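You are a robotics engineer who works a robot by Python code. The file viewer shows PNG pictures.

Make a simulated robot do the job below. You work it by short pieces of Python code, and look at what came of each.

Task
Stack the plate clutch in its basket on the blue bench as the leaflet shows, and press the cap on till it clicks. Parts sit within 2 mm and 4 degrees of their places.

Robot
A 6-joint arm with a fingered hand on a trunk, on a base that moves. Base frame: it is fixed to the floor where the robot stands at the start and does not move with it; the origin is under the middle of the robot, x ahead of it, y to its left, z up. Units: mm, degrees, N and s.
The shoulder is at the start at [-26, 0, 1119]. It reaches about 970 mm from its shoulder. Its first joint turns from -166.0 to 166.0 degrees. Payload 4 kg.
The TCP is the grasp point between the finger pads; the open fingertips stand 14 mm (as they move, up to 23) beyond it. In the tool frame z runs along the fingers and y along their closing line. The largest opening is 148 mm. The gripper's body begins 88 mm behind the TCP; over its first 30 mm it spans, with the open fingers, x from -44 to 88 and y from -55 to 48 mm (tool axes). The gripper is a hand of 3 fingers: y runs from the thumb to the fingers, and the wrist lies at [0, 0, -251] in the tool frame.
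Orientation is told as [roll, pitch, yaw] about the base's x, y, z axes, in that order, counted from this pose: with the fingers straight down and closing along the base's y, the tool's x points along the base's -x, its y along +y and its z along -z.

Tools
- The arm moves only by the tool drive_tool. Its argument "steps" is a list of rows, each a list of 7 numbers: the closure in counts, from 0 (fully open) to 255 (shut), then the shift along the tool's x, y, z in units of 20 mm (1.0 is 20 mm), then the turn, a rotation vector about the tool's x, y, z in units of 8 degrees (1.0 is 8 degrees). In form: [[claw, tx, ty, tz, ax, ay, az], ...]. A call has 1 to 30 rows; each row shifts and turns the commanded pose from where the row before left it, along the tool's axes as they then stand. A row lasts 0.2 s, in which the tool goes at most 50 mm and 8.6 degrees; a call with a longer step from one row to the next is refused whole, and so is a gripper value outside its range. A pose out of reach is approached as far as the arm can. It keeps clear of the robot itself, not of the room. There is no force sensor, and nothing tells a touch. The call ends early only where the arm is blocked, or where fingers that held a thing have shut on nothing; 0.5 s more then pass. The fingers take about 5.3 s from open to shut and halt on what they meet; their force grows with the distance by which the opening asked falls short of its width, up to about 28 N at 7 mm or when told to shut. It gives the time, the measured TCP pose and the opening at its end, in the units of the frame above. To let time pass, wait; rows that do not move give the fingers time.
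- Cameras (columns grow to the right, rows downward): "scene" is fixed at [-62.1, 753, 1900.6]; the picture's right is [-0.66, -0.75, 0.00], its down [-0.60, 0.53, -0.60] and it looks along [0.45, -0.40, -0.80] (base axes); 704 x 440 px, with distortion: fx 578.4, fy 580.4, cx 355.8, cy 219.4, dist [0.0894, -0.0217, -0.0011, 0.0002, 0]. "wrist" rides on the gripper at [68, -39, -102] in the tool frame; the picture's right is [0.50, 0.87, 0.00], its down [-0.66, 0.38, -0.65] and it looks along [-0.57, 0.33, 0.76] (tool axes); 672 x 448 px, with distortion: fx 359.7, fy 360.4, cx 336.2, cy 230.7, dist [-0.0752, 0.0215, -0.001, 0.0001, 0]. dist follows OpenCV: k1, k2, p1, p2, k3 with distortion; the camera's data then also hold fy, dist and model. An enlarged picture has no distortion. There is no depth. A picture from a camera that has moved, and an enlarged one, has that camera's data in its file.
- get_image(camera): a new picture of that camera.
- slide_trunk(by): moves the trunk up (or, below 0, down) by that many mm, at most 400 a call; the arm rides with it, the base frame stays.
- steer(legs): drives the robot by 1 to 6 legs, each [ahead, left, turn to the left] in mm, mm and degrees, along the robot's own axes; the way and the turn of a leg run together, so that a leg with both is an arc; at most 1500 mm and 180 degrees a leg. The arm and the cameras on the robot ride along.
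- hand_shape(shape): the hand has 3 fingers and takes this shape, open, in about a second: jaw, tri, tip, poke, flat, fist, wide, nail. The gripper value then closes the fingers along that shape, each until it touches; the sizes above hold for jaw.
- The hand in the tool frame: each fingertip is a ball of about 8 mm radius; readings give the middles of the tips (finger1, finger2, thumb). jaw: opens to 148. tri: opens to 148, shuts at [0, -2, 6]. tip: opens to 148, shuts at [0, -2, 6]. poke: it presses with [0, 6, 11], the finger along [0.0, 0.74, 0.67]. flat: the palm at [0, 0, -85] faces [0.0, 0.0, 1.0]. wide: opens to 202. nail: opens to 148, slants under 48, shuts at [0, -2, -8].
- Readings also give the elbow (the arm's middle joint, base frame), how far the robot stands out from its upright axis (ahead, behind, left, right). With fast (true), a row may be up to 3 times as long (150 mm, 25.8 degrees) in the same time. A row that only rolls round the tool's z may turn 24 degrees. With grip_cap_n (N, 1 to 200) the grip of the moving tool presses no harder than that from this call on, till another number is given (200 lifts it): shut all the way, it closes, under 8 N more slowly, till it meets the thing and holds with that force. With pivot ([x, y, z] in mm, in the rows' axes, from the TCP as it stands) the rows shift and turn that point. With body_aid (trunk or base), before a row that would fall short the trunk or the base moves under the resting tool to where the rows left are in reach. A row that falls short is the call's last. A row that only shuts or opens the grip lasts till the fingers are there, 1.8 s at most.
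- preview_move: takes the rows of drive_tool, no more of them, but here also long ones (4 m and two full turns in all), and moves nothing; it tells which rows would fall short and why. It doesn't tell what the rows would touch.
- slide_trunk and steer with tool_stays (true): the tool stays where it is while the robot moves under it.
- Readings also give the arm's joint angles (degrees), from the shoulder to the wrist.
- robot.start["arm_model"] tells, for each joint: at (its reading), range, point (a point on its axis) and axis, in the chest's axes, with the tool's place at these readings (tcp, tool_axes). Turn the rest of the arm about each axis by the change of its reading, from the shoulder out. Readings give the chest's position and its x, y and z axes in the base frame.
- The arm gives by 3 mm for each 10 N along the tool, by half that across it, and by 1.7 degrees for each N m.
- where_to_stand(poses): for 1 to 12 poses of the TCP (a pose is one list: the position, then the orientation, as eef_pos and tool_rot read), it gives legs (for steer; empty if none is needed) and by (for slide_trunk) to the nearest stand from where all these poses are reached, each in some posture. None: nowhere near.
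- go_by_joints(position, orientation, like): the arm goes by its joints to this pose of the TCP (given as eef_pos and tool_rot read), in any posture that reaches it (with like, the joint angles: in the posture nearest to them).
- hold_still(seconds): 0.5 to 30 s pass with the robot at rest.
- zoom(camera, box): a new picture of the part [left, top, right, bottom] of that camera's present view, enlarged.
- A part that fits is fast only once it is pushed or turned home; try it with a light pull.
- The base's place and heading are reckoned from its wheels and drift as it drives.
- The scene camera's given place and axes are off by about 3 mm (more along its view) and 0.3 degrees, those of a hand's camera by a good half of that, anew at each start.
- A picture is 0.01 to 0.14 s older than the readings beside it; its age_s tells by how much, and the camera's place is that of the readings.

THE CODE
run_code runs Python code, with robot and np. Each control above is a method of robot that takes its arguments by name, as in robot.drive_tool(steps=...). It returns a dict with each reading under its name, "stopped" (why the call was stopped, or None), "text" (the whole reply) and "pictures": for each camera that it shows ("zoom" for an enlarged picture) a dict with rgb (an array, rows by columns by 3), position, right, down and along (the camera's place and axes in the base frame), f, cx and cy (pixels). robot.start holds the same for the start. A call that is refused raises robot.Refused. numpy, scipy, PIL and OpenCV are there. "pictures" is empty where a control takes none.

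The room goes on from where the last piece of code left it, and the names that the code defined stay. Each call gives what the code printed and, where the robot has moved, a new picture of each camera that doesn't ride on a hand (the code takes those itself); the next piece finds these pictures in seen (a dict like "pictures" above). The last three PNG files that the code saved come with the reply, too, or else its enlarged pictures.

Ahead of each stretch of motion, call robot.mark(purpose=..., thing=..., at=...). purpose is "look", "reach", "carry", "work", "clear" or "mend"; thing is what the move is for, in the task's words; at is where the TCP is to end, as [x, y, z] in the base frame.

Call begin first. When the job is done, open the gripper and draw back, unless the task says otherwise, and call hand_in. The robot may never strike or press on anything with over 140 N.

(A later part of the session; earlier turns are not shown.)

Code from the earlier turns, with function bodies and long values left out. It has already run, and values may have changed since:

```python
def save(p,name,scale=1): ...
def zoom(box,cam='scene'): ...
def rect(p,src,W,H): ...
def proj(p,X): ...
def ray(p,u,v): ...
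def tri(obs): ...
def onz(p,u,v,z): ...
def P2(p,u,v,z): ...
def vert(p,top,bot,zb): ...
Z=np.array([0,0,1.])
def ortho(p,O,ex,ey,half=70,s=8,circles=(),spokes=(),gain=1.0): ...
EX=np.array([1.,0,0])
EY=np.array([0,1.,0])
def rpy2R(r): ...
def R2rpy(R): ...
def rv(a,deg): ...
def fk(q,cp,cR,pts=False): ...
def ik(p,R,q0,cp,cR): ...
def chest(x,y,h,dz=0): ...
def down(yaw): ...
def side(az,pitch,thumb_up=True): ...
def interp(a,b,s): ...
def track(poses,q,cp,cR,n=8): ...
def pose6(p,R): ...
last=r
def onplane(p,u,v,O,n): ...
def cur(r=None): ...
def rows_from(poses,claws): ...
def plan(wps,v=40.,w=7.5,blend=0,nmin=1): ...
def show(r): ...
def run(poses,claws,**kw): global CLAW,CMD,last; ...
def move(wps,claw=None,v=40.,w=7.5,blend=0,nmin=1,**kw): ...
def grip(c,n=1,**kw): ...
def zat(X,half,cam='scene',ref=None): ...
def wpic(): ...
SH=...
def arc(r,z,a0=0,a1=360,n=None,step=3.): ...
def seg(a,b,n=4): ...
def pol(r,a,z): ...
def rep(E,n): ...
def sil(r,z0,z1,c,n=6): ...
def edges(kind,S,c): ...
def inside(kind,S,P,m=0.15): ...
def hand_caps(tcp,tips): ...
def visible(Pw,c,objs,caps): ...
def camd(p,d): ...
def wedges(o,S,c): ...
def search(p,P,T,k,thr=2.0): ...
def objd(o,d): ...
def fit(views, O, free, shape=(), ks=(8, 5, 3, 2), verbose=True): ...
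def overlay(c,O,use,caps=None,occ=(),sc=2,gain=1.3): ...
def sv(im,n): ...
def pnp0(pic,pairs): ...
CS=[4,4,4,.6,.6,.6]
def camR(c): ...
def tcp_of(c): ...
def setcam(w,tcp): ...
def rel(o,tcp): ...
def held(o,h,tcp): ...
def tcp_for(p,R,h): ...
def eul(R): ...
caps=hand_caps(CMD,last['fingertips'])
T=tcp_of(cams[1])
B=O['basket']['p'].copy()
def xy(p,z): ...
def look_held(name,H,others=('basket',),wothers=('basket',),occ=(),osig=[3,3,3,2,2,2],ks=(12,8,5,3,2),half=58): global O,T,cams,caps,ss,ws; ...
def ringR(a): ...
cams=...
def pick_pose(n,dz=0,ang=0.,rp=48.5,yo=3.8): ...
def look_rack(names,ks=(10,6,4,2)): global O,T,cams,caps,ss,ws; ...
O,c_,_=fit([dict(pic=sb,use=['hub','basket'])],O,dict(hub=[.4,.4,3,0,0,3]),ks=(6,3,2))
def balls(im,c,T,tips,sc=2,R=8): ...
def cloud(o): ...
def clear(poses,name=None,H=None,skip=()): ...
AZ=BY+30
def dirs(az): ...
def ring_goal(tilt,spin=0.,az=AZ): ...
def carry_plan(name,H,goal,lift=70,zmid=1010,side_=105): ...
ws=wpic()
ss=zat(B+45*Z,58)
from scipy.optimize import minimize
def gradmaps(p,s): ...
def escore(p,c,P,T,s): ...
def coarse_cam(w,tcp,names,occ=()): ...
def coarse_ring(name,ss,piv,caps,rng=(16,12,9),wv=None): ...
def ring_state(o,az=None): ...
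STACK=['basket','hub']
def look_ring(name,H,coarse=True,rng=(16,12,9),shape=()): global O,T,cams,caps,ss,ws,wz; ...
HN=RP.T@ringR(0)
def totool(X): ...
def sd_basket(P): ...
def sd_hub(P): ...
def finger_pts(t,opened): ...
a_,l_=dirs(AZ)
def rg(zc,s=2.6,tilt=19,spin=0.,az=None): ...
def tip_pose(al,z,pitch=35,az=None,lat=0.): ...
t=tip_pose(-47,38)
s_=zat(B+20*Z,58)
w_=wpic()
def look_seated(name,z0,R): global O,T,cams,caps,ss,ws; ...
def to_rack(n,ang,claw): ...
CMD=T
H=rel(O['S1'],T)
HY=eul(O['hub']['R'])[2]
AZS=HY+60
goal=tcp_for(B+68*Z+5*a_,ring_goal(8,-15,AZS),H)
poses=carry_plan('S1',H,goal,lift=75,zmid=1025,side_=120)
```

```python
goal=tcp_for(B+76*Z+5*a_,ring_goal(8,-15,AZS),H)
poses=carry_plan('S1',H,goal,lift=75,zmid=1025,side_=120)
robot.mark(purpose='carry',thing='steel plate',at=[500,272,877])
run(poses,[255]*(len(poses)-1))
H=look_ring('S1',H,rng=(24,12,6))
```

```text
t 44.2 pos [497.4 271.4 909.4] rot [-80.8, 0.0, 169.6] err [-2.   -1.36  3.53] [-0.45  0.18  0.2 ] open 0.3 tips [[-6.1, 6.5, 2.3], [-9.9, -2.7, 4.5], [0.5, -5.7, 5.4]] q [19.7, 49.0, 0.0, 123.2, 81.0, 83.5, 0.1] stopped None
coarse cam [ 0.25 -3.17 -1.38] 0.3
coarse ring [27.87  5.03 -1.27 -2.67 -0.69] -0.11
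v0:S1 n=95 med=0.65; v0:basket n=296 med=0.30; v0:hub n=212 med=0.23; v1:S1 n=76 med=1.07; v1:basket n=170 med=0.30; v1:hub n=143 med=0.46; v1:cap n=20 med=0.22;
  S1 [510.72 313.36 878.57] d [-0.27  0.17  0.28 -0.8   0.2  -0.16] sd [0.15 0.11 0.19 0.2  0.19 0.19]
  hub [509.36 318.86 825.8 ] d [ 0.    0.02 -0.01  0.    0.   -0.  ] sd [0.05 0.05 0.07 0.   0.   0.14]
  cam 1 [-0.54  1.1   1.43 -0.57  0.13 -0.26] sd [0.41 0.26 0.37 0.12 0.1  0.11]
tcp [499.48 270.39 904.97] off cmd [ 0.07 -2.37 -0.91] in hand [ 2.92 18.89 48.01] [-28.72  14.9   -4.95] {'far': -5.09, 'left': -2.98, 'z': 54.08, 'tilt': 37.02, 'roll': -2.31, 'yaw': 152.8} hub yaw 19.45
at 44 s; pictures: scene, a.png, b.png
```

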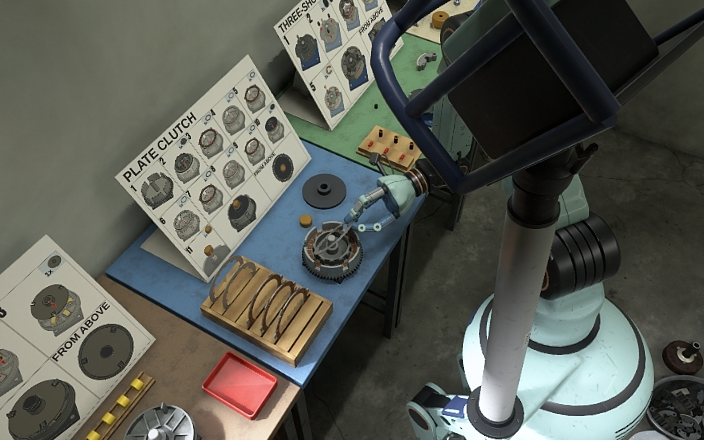

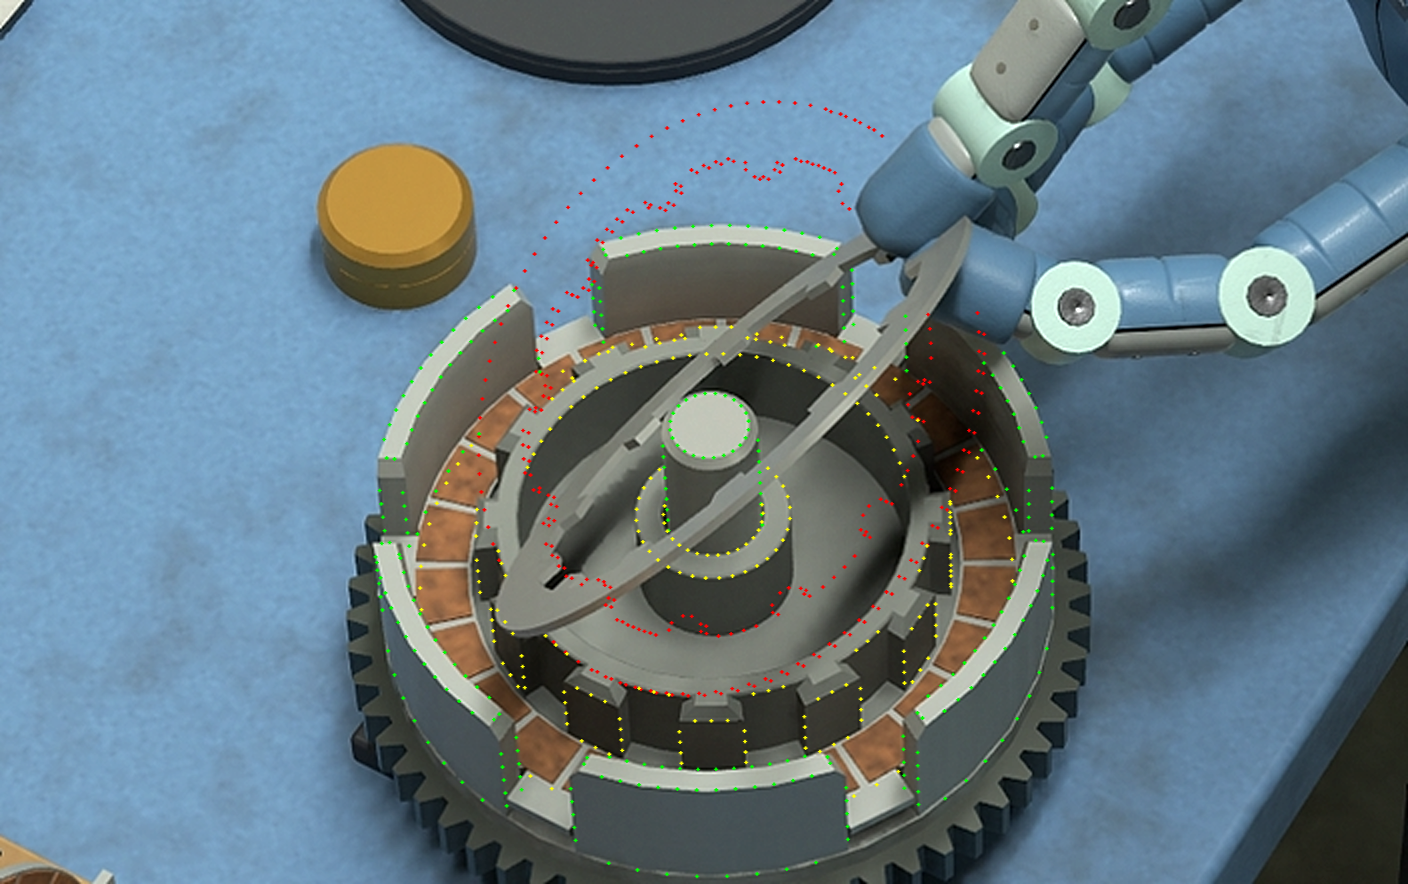

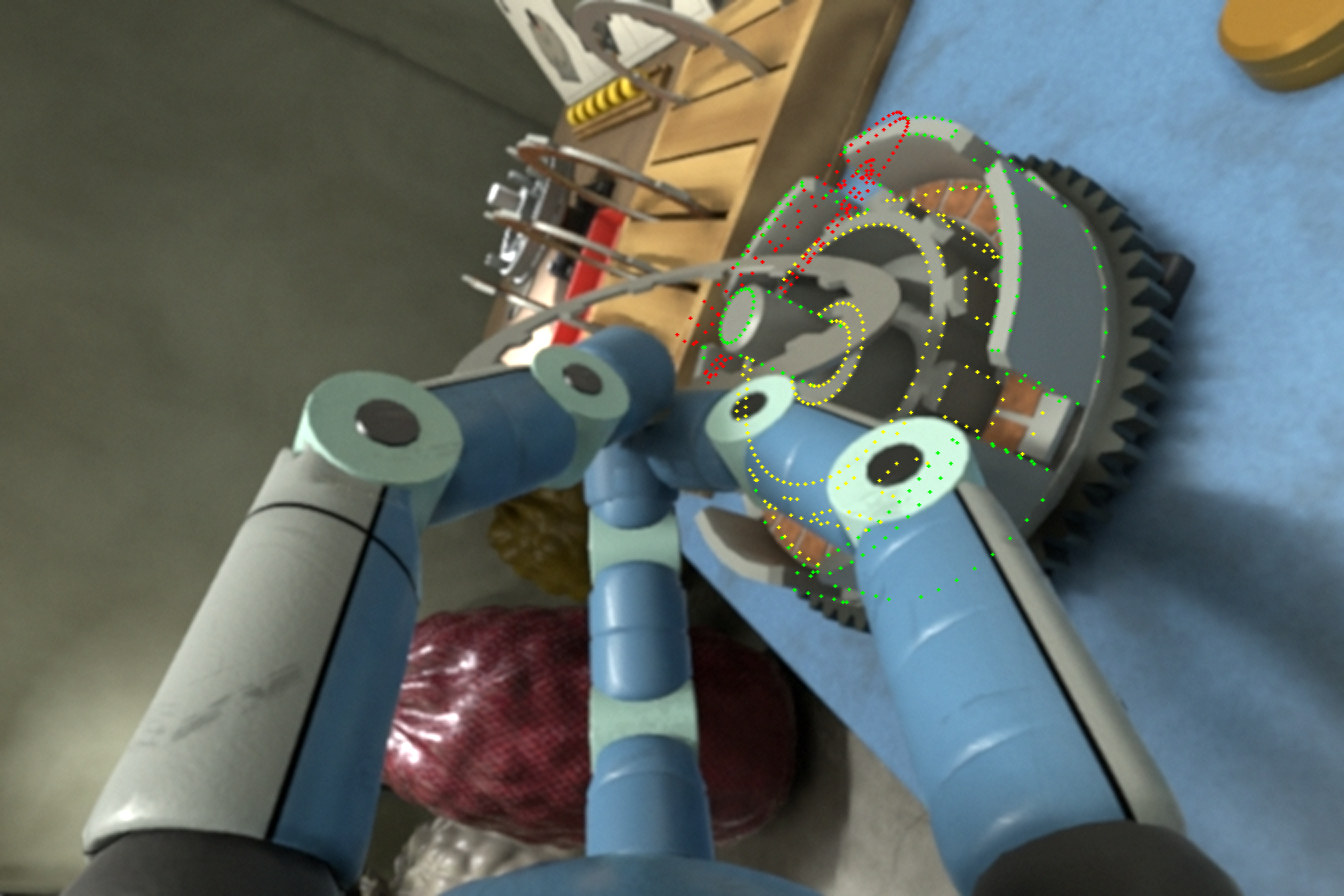

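```python
CMD=T
def search_ring(name,H0,ranges,wcam=None):
    o=held(O[name],H0,T); piv=T[0]+T[1]@[0,-2,4.5]; P,Tn=wedges(o,SH,ss['position']); keep=np.linalg.norm(P-piv,axis=1)>22; P,Tn=P[keep],Tn[keep]; res=[]
    def tf(x): M=T[1]@rv(Z,x[0])@rv(EX,x[1])@rv(EY,x[2])@T[1].T; return M,x[3]*ss['right']+x[4]*ss['down']
    def sc(x,s): M,t=tf(x); return -escore(ss,ss,(P-piv)@M.T+piv+t,Tn@M.T,s)
    for a in ranges[0]:
      for b in ranges[1]:
        for c in ranges[2]:
          for t in [(0,0),(2,0),(-2,0),(0,2),(0,-2)]:
            x=np.array([a,b,c,*t],float); res.append((sc(x,2.5),x))
    res.sort(key=lambda r:r[0]); best=[]
    for _,x in res[:25]:
        for s in (2.5,1.): r=minimize(sc,x,args=(s,),method='Nelder-Mead',options=dict(initial_simplex=np.vstack([x,x+np.eye(5)*.8]),xatol=.05,fatol=1e-4)); x=r.x
        best.append((r.fun,x))
    f,x=min(best,key=lambda r:r[0]); print('search',x,round(f,2)); M,t=tf(x)
    O[name]=dict(o,p=M@(o['p']-piv)+piv+t,R=M@o['R'])
HS0=(np.array([.8,-2.6,52.3]),HN@rv(Z,-15))
search_ring('S1',HS0,[np.arange(40,72,3),np.arange(-24,10,3),np.arange(-15,16,3)])
def refit(name,ks=(5,3,2,2)):
    global O,T,cams
    vs=[dict(pic=ss,use=[name,'basket','hub'],caps=caps),dict(pic=setcam(ws,T),use=[name,'basket','hub','cap'],occ=STACK[2:],caps=caps,sig=CS)]
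    O,cams,S=fit(vs,O,{name:[3,3,3,3,3,3],'hub':[.2,.2,.1,0,0,2]},ks=ks)
    T=tcp_of(cams[1]); H2=rel(O[name],T)
    print('tcp',T[0],'off cmd',T[0]-CMD[0],'in hand',H2[0],'normal',H2[1][:,2],{k:float(v) for k,v in ring_state(O[name]).items()},'hub yaw',eul(O['hub']['R'])[2].round(2))
    sv(overlay(cams[0],O,[name],caps,['basket','hub']),'a.png'); sv(overlay(cams[1],O,[name],caps,['basket','hub']),'b.png')
    return H2
H=refit('S1',(8,5,3,2,2))
P=cloud(O['S1']); print('low',P[:,2].min()-B[2],sd_basket(P).min(),sd_hub(P).min())
print('tips in ring',(np.array(last['fingertips'])-H[0])@H[1])
wf=setcam(zat(T[0],130,'wrist',cams[1]),T)
sv(balls(overlay(wf,O,['S1']),wf,T,last['fingertips']),'c.png')
```

```text
search [ 47.74 -12.69   1.04   1.51   2.28] -0.37
v0:S1 n=253 med=0.13; v0:basket n=304 med=0.30; v0:hub n=262 med=0.25; v1:S1 n=154 med=0.32; v1:basket n=186 med=0.27; v1:hub n=142 med=0.46; v1:cap n=20 med=0.18;
  S1 [499.69 320.74 890.77] d [-0.68  0.38  1.29  0.04  0.01  0.09] sd [0.07 0.08 0.12 0.12 0.05 0.09]
  hub [509.38 318.87 825.79] d [ 0.02  0.   -0.    0.    0.    0.03] sd [0.05 0.05 0.07 0.   0.   0.13]
  cam 1 [ 0.12  0.16  0.12 -0.05  0.05 -0.  ] sd [0.33 0.21 0.32 0.1  0.08 0.09]
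tcp [499.56 270.5  905.03] off cmd [0.08 0.11 0.06] in hand [-9.34  6.03 51.03] normal [ 0.72 -0.66  0.22] {'far': 0.01, 'left': 9.28, 'z': 66.29, 'tilt': 19.17, 'roll': -45.82, 'yaw': 154.76} hub yaw 19.47
low 23.073130675255584 13.82206449308816 -0.874490411195918
tips in ring [[-15.56  45.47  -8.69]
 [ -6.19  46.68  -4.88]
 [-11.16  46.57   4.78]]
at 44 s; pictures: a.png, b.png, c.png
```

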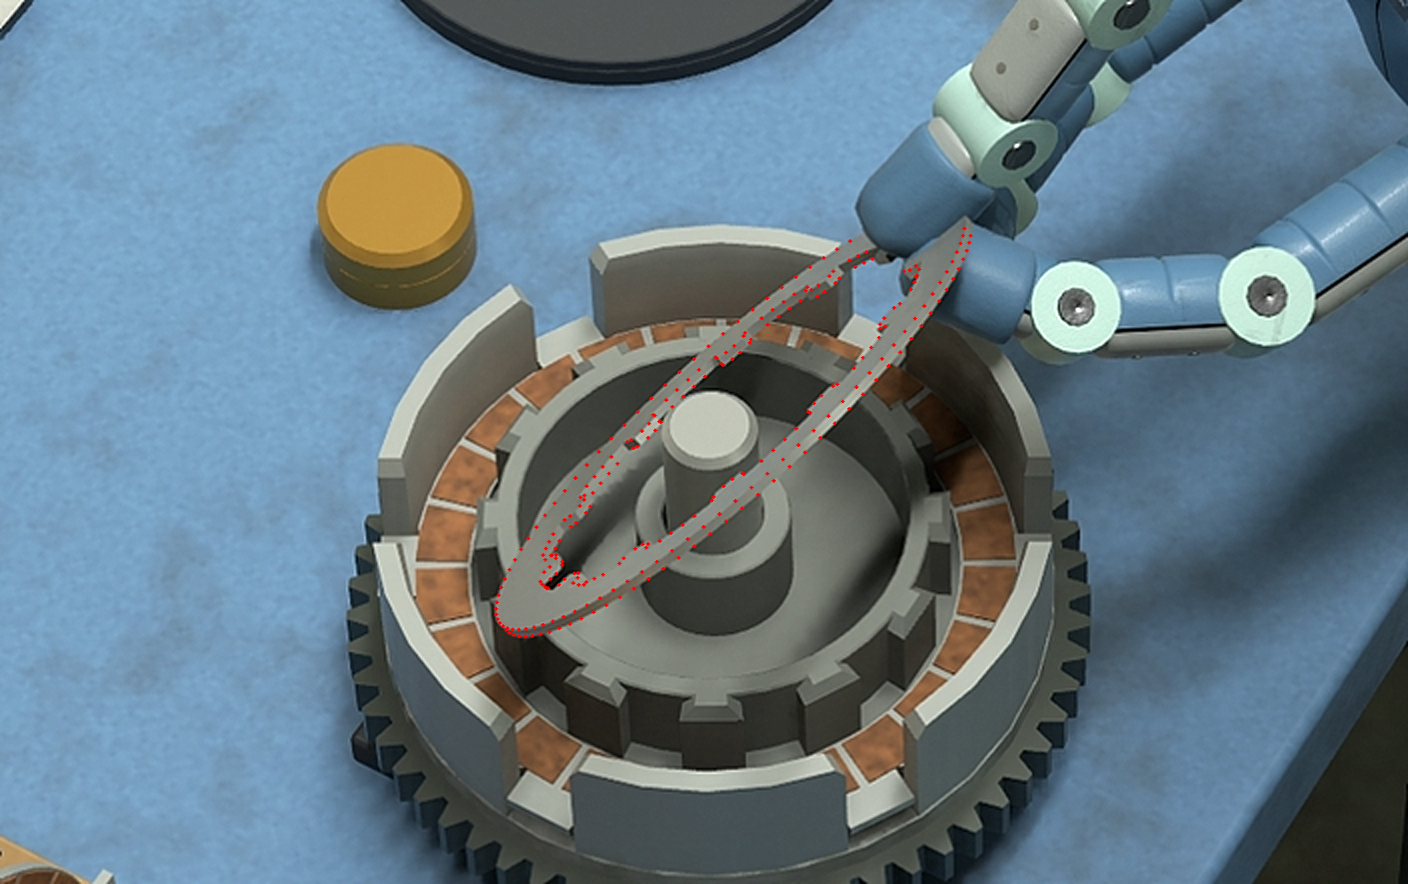

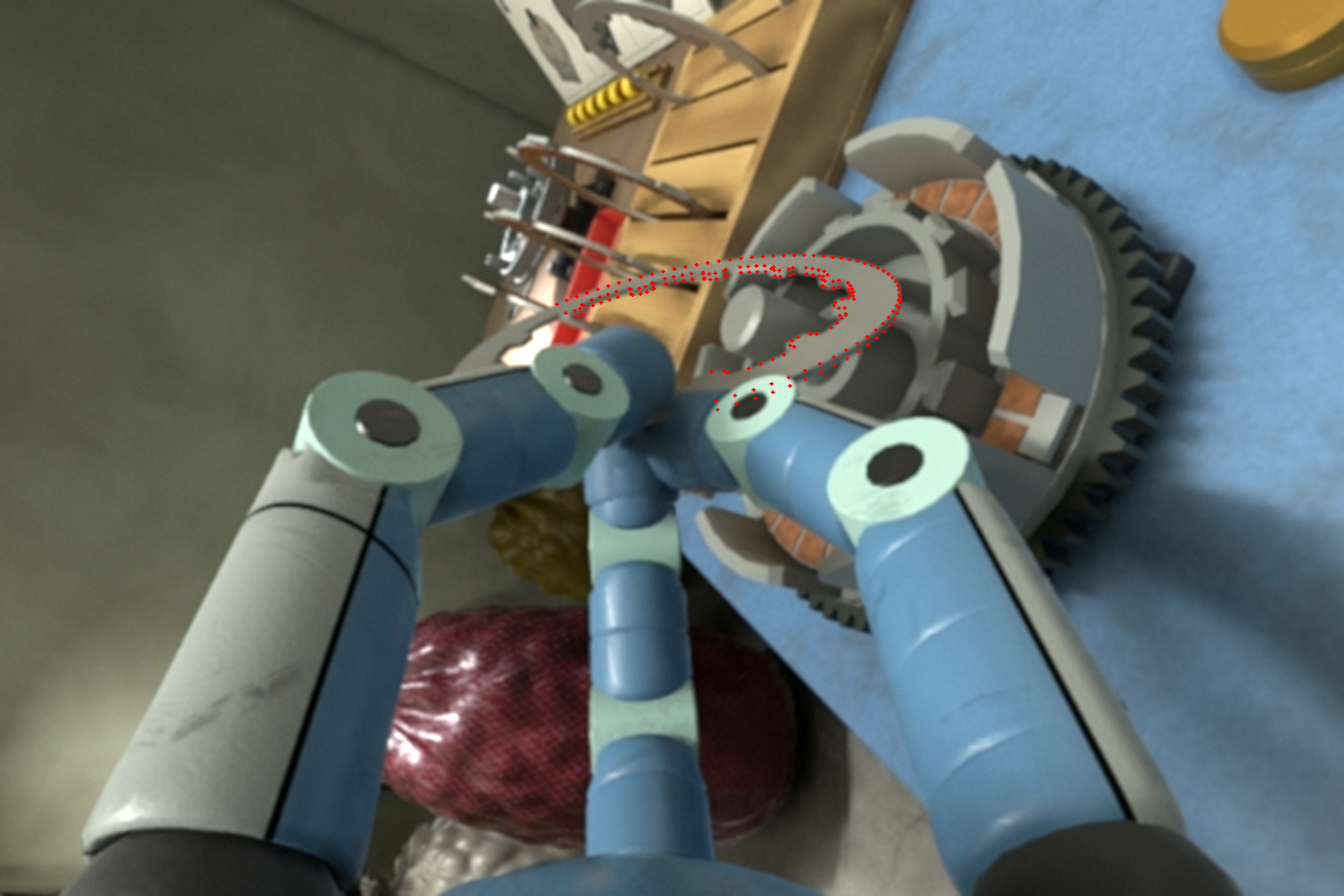

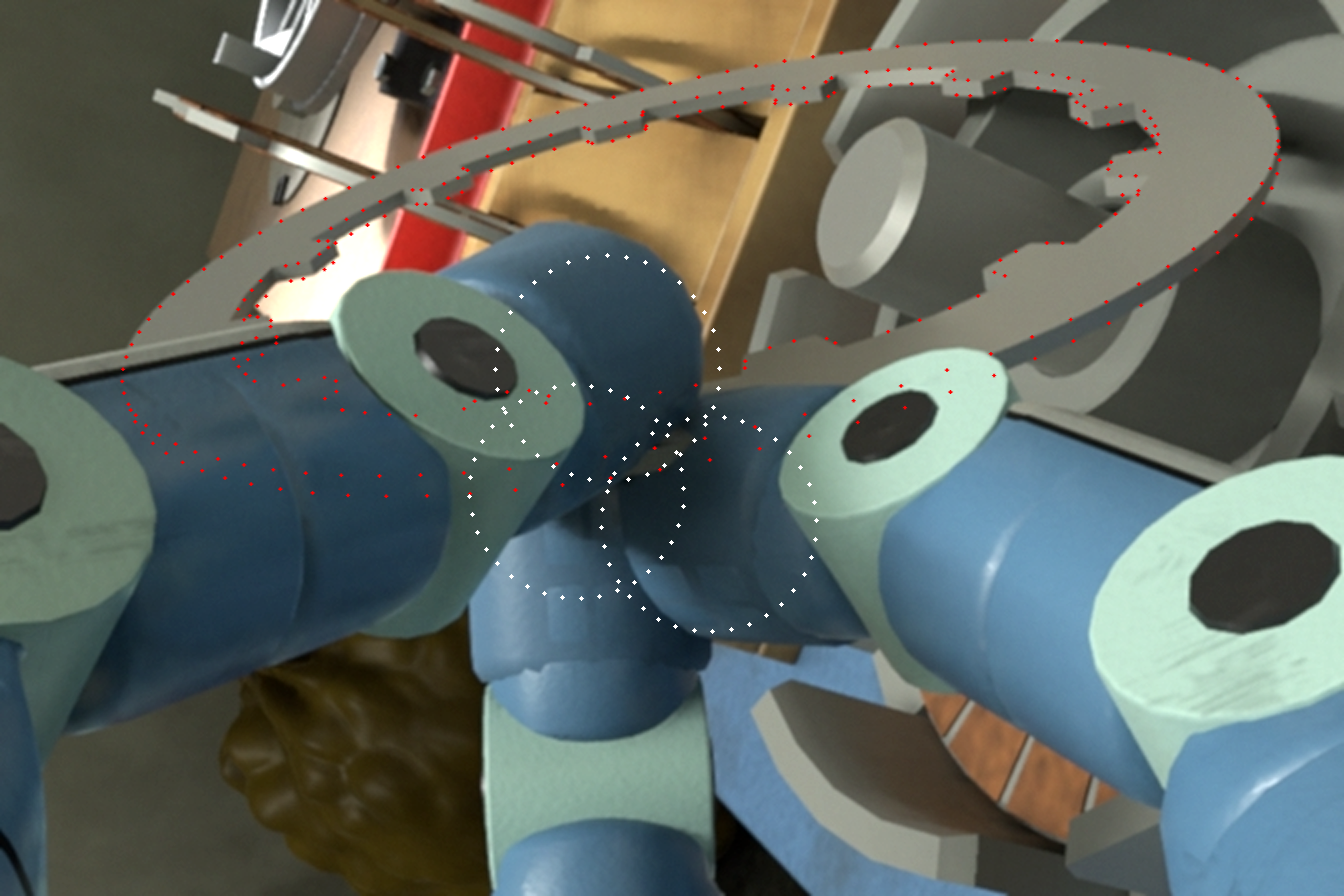

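```python
CMD=T
robot.mark(purpose='mend',thing='steel plate',at=[500,272,877])
grip(255,n=1,grip_cap_n=10)
ws=wpic(); ss=zat(B+45*Z,58); save(ss,'a.png',2); save(ws,'b.png',2)
```

```text
t 44.9 pos [497.5 271.4 909.4] rot [-80.7, 0.0, 169.6] err [-2.06  0.9   4.37] [0.07 0.03 0.46] open 0.3 tips [[-5.1, 6.5, 1.9], [-9.7, -0.7, 5.2], [0.2, -7.1, 6.4]] q [19.7, 48.9, 0.0, 123.2, 81.0, 83.4, 0.1] stopped None
at 45 s; pictures: scene, a.png, b.png
```

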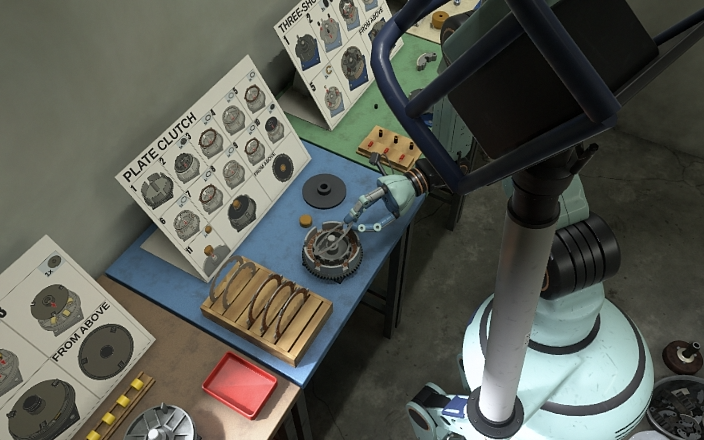

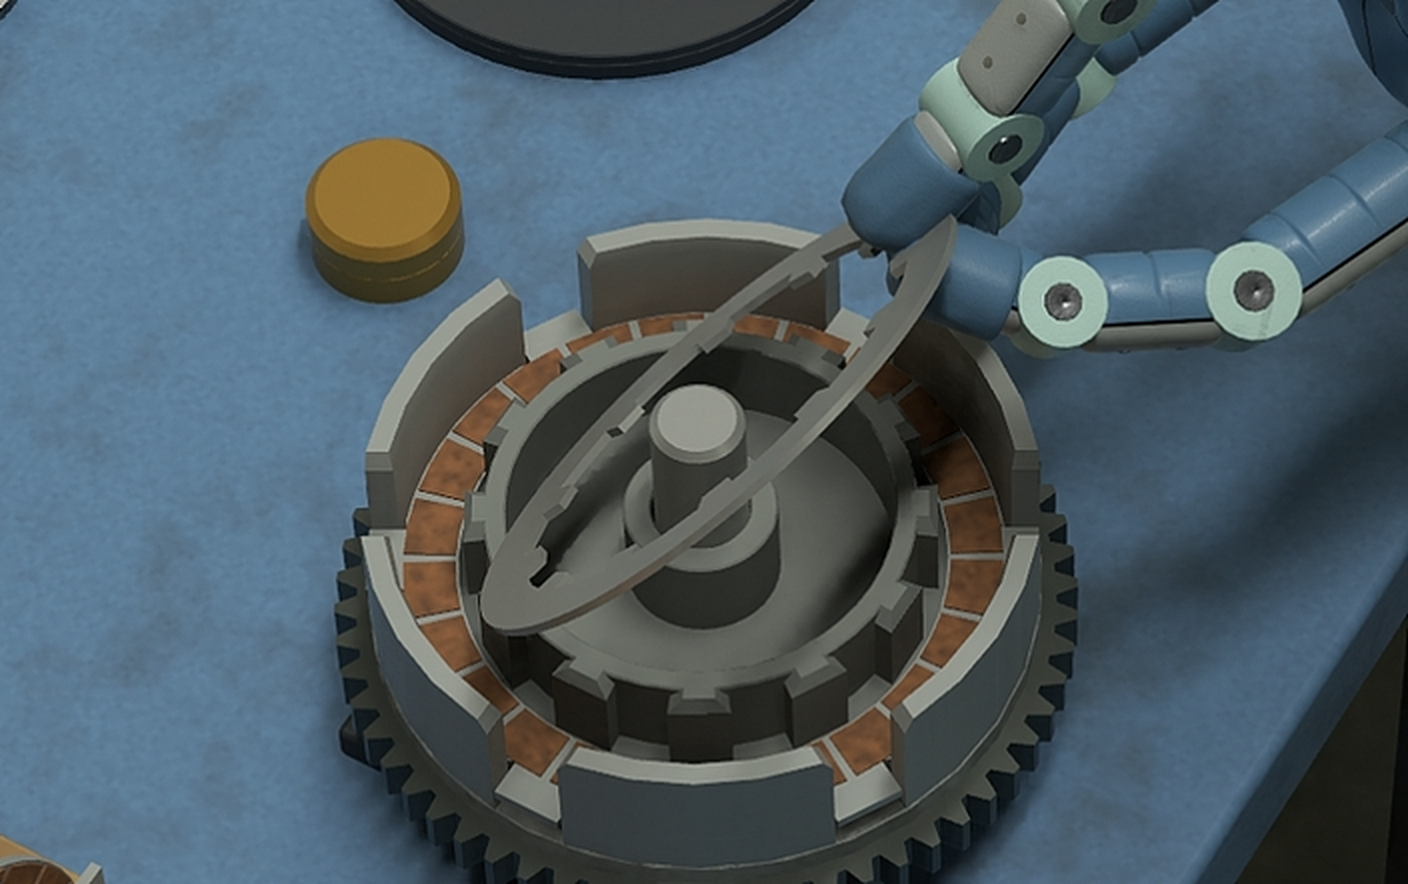

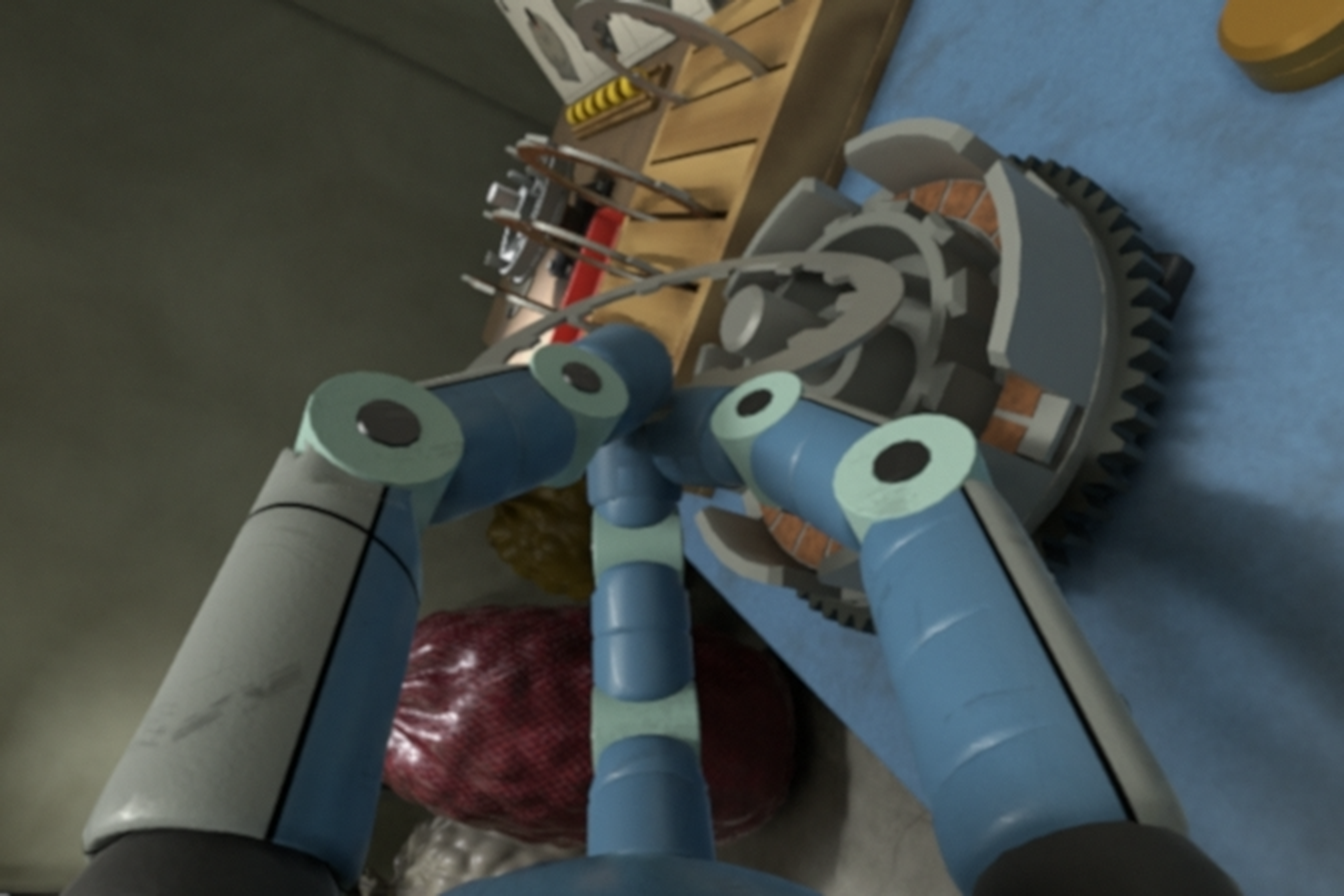

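```python
caps=hand_caps(T,last['fingertips'])
H=refit('S1',(8,5,3,2,2))
P=cloud(O['S1']); Q=P-O['hub']['p']; r=np.hypot(Q[:,0],Q[:,1]); D=np.c_[35.46-r,r-39.3,Q[:,2]-22.56]; d=np.where(D.max(1)>0,np.linalg.norm(np.maximum(D,0),axis=1),D.max(1)); i=d.argmin(); print('rim dist',d[i],r[i],Q[i])
print('tips in ring',(np.array(last['fingertips'])-H[0])@H[1])
```

```text
v0:S1 n=247 med=0.12; v0:basket n=305 med=0.27; v0:hub n=254 med=0.26; v1:S1 n=156 med=0.32; v1:basket n=186 med=0.26; v1:hub n=145 med=0.46; v1:cap n=21 med=0.20;
  S1 [500.21 320.9  889.59] d [ 0.52  0.15 -1.18 -1.07 -2.    0.27] sd [0.07 0.08 0.11 0.11 0.05 0.09]
  hub [509.4  318.8  825.79] d [ 0.02 -0.07 -0.    0.    0.    0.07] sd [0.05 0.05 0.07 0.   0.   0.13]
  cam 1 [ 0.07 -0.08  0.06  0.01 -0.05  0.04] sd [0.33 0.2  0.32 0.09 0.08 0.09]
tcp [499.6  270.39 905.05] off cmd [ 0.05 -0.11  0.03] in hand [-8.9   7.17 51.57] normal [ 0.7  -0.68  0.23] {'far': 0.26, 'left': 8.8, 'z': 65.1, 'tilt': 19.81, 'roll': -43.78, 'yaw': 154.3} hub yaw 19.55
rim dist 2.7694776496992555 33.39209585454876 [16.22 29.19 24.4 ]
tips in ring [[-16.01  46.47  -8.14]
 [ -7.2   46.13  -5.68]
 [ -9.88  46.85   5.84]]
at 45 s; pictures: a.png, b.png
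```

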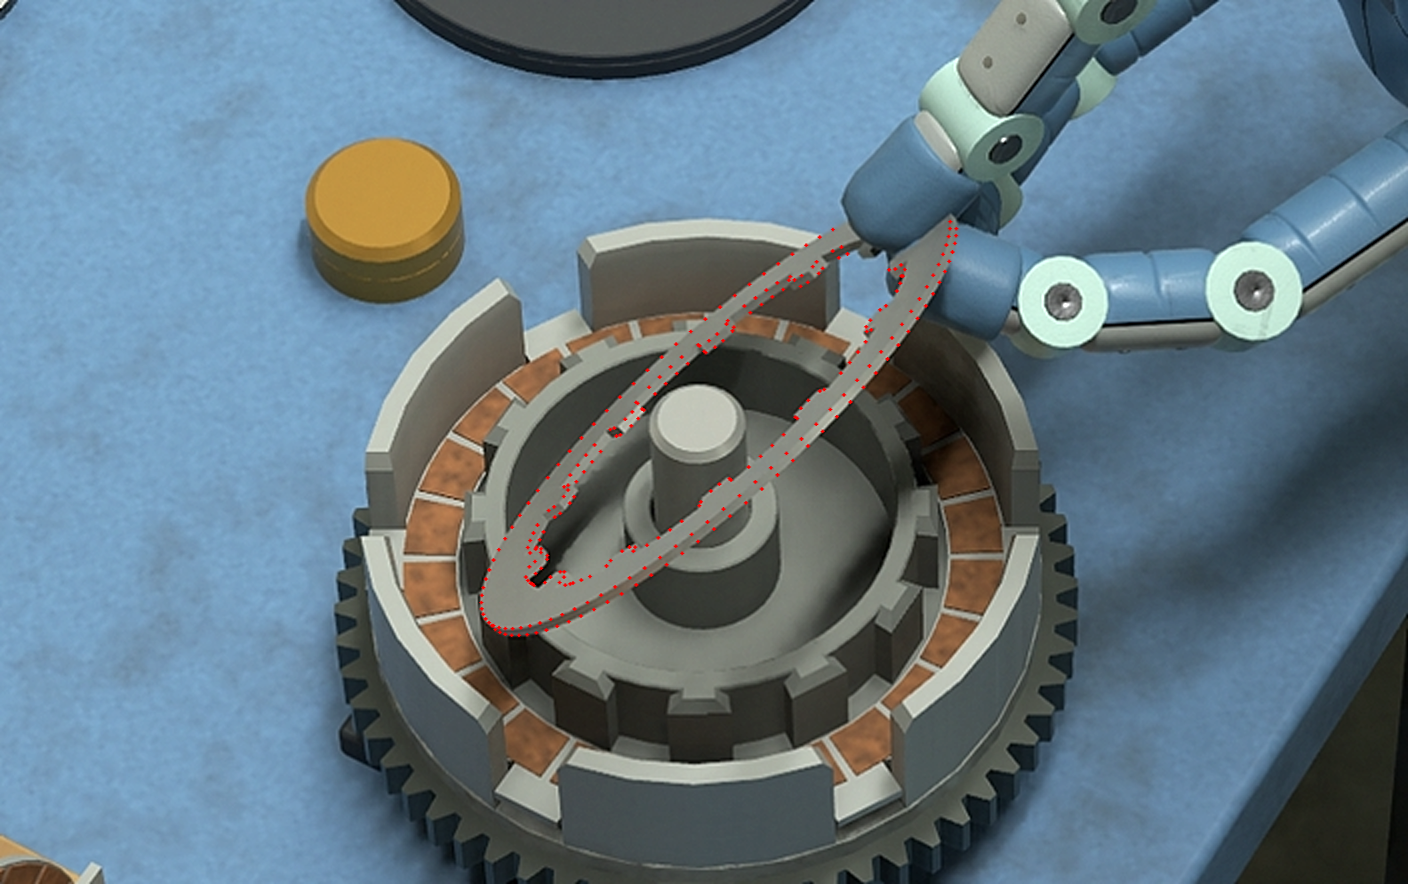

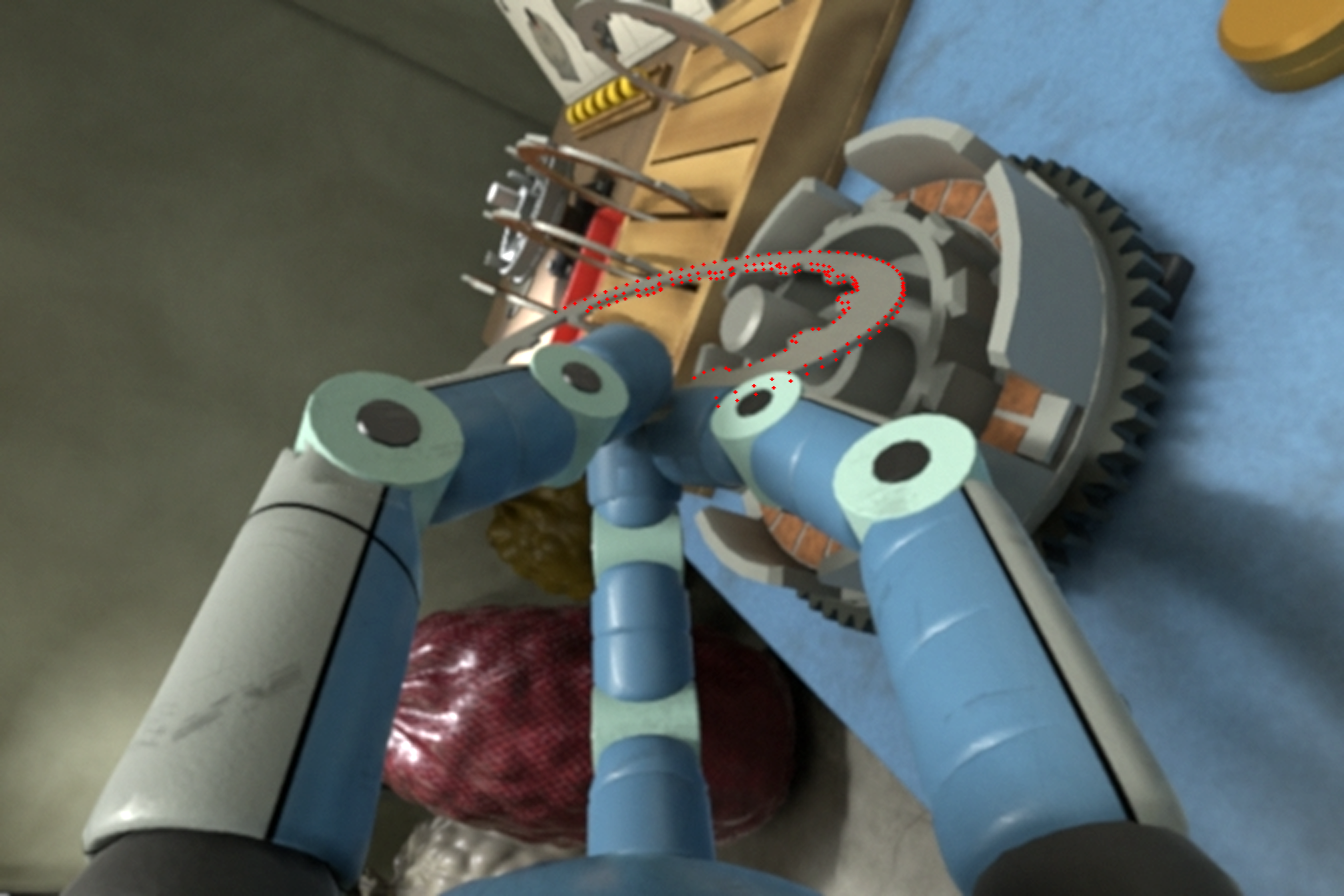

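```python
CMD=T
grip(248)
ws=wpic(); ss=zat(B+45*Z,58); save(ss,'a.png',2); save(ws,'b.png',2)
```

```text
t 45.8 pos [497.5 271.4 909.5] rot [-80.8, 0.0, 169.6] err [-2.1   1.01  4.45] [0.16 0.06 0.42] open 3.4 tips [[-3.3, 9.0, 2.2], [-12.4, 0.0, 4.8], [0.1, -10.7, 6.2]] q [19.7, 48.9, 0.0, 123.2, 80.9, 83.5, 0.1] stopped None
at 46 s; pictures: scene, a.png, b.png
```

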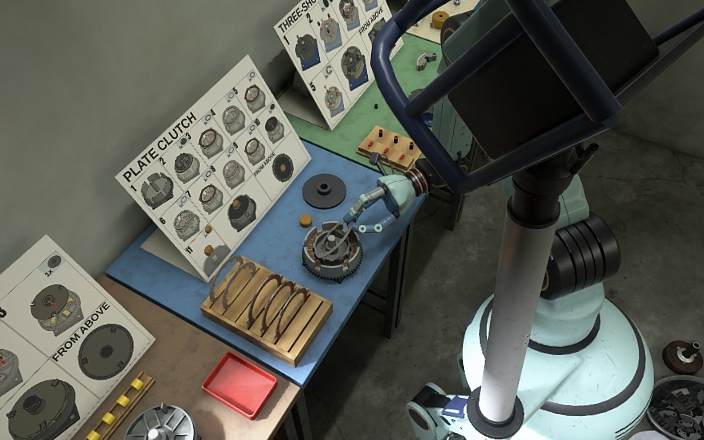

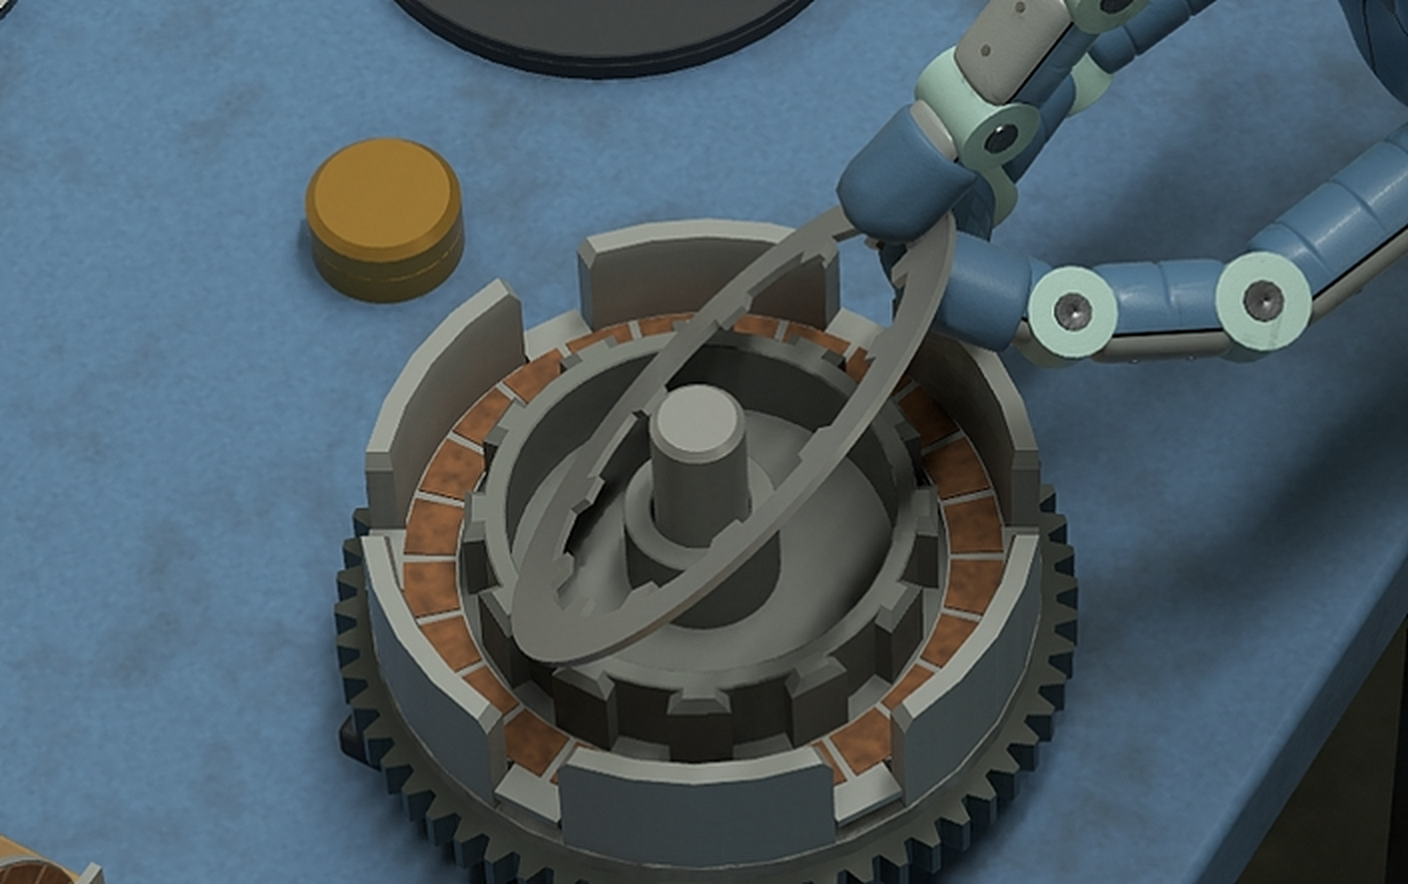

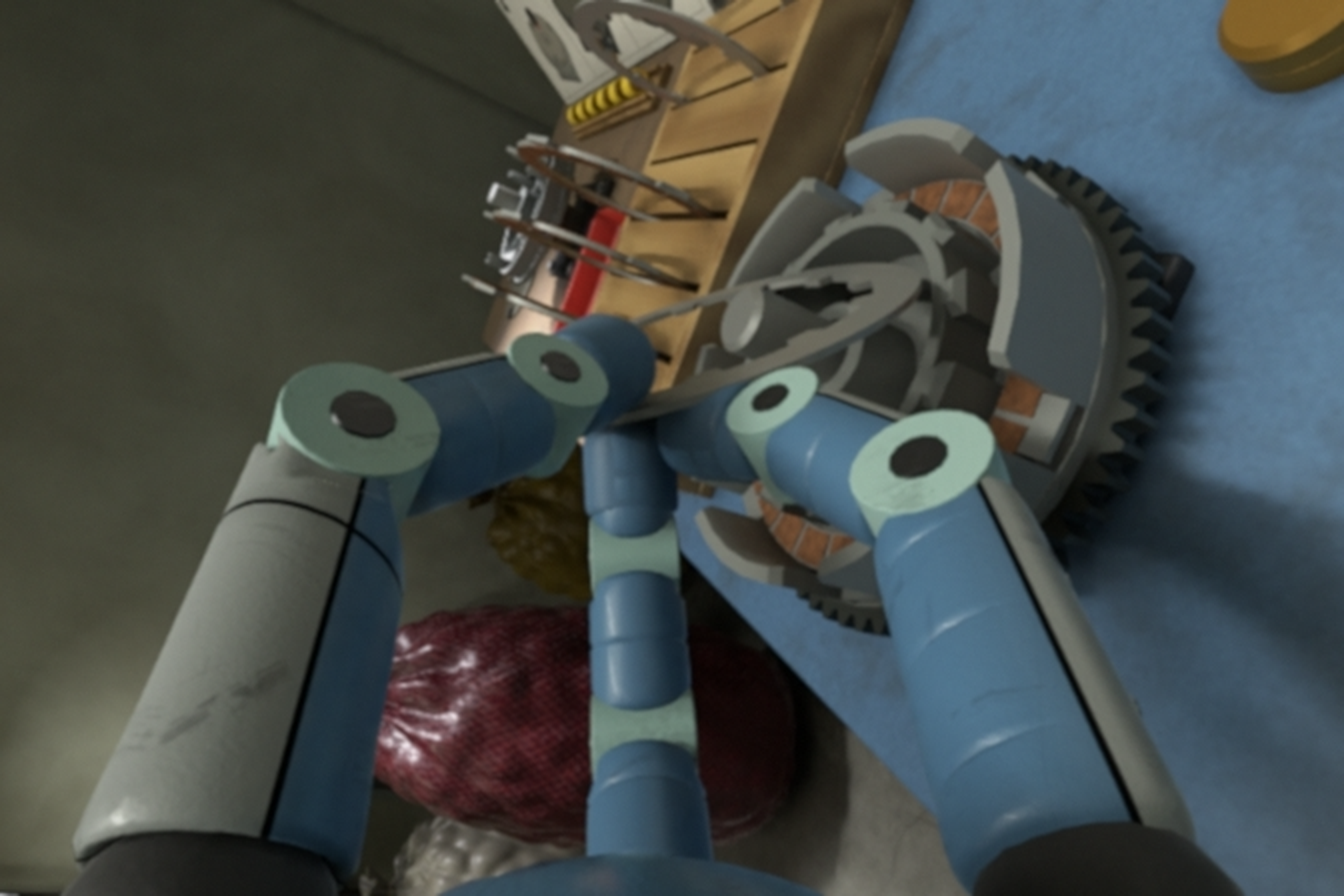

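```python
caps=hand_caps(T,last['fingertips'])
search_ring('S1',HS0,[np.arange(28,52,3),np.arange(-36,-12,3),np.arange(-12,13,3)])
H=refit('S1',(8,5,3,2,2))
P=cloud(O['S1']); Q=P-O['hub']['p']; r=np.hypot(Q[:,0],Q[:,1]); D=np.c_[35.46-r,r-39.3,Q[:,2]-22.56]; d=np.where(D.max(1)>0,np.linalg.norm(np.maximum(D,0),axis=1),D.max(1)); i=d.argmin(); print('rim dist',d[i],r[i],Q[i],'low',Q[Q[:,2].argmin()])
print('tips in ring',(np.array(last['fingertips'])-H[0])@H[1])
```

```text
search [ 41.51 -18.83   6.9    1.51   2.46] -0.35
v0:S1 n=254 med=0.15; v0:basket n=306 med=0.27; v0:hub n=255 med=0.24; v1:S1 n=141 med=0.34; v1:basket n=163 med=0.25; v1:hub n=122 med=0.41; v1:cap n=21 med=0.13;
  S1 [499.74 318.29 884.95] d [-1.41  0.96  2.6  -0.06  0.05 -0.07] sd [0.08 0.08 0.13 0.12 0.06 0.1 ]
  hub [509.39 318.82 825.8 ] d [-0.01  0.02  0.01  0.    0.   -0.03] sd [0.05 0.05 0.07 0.   0.   0.13]
  cam 1 [ 0.09 -0.07  0.25 -0.03 -0.    0.04] sd [0.34 0.22 0.35 0.09 0.08 0.1 ]
tcp [499.61 270.26 905.25] off cmd [ 0.01 -0.13  0.2 ] in hand [-8.89 12.32 49.88] normal [ 0.63 -0.71  0.32] {'far': -2.39, 'left': 8.75, 'z': 60.47, 'tilt': 26.0, 'roll': -38.49, 'yaw': 150.91} hub yaw 19.52
rim dist -0.21584740579736916 35.67584740579737 [ 8.03 34.76 22.09] low [21.33 14.62 17.41]
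tips in ring [[-19.47  42.97  -9.51]
 [ -6.78  45.68  -7.99]
 [-10.37  48.47   7.89]]
at 46 s; pictures: a.png, b.png
```

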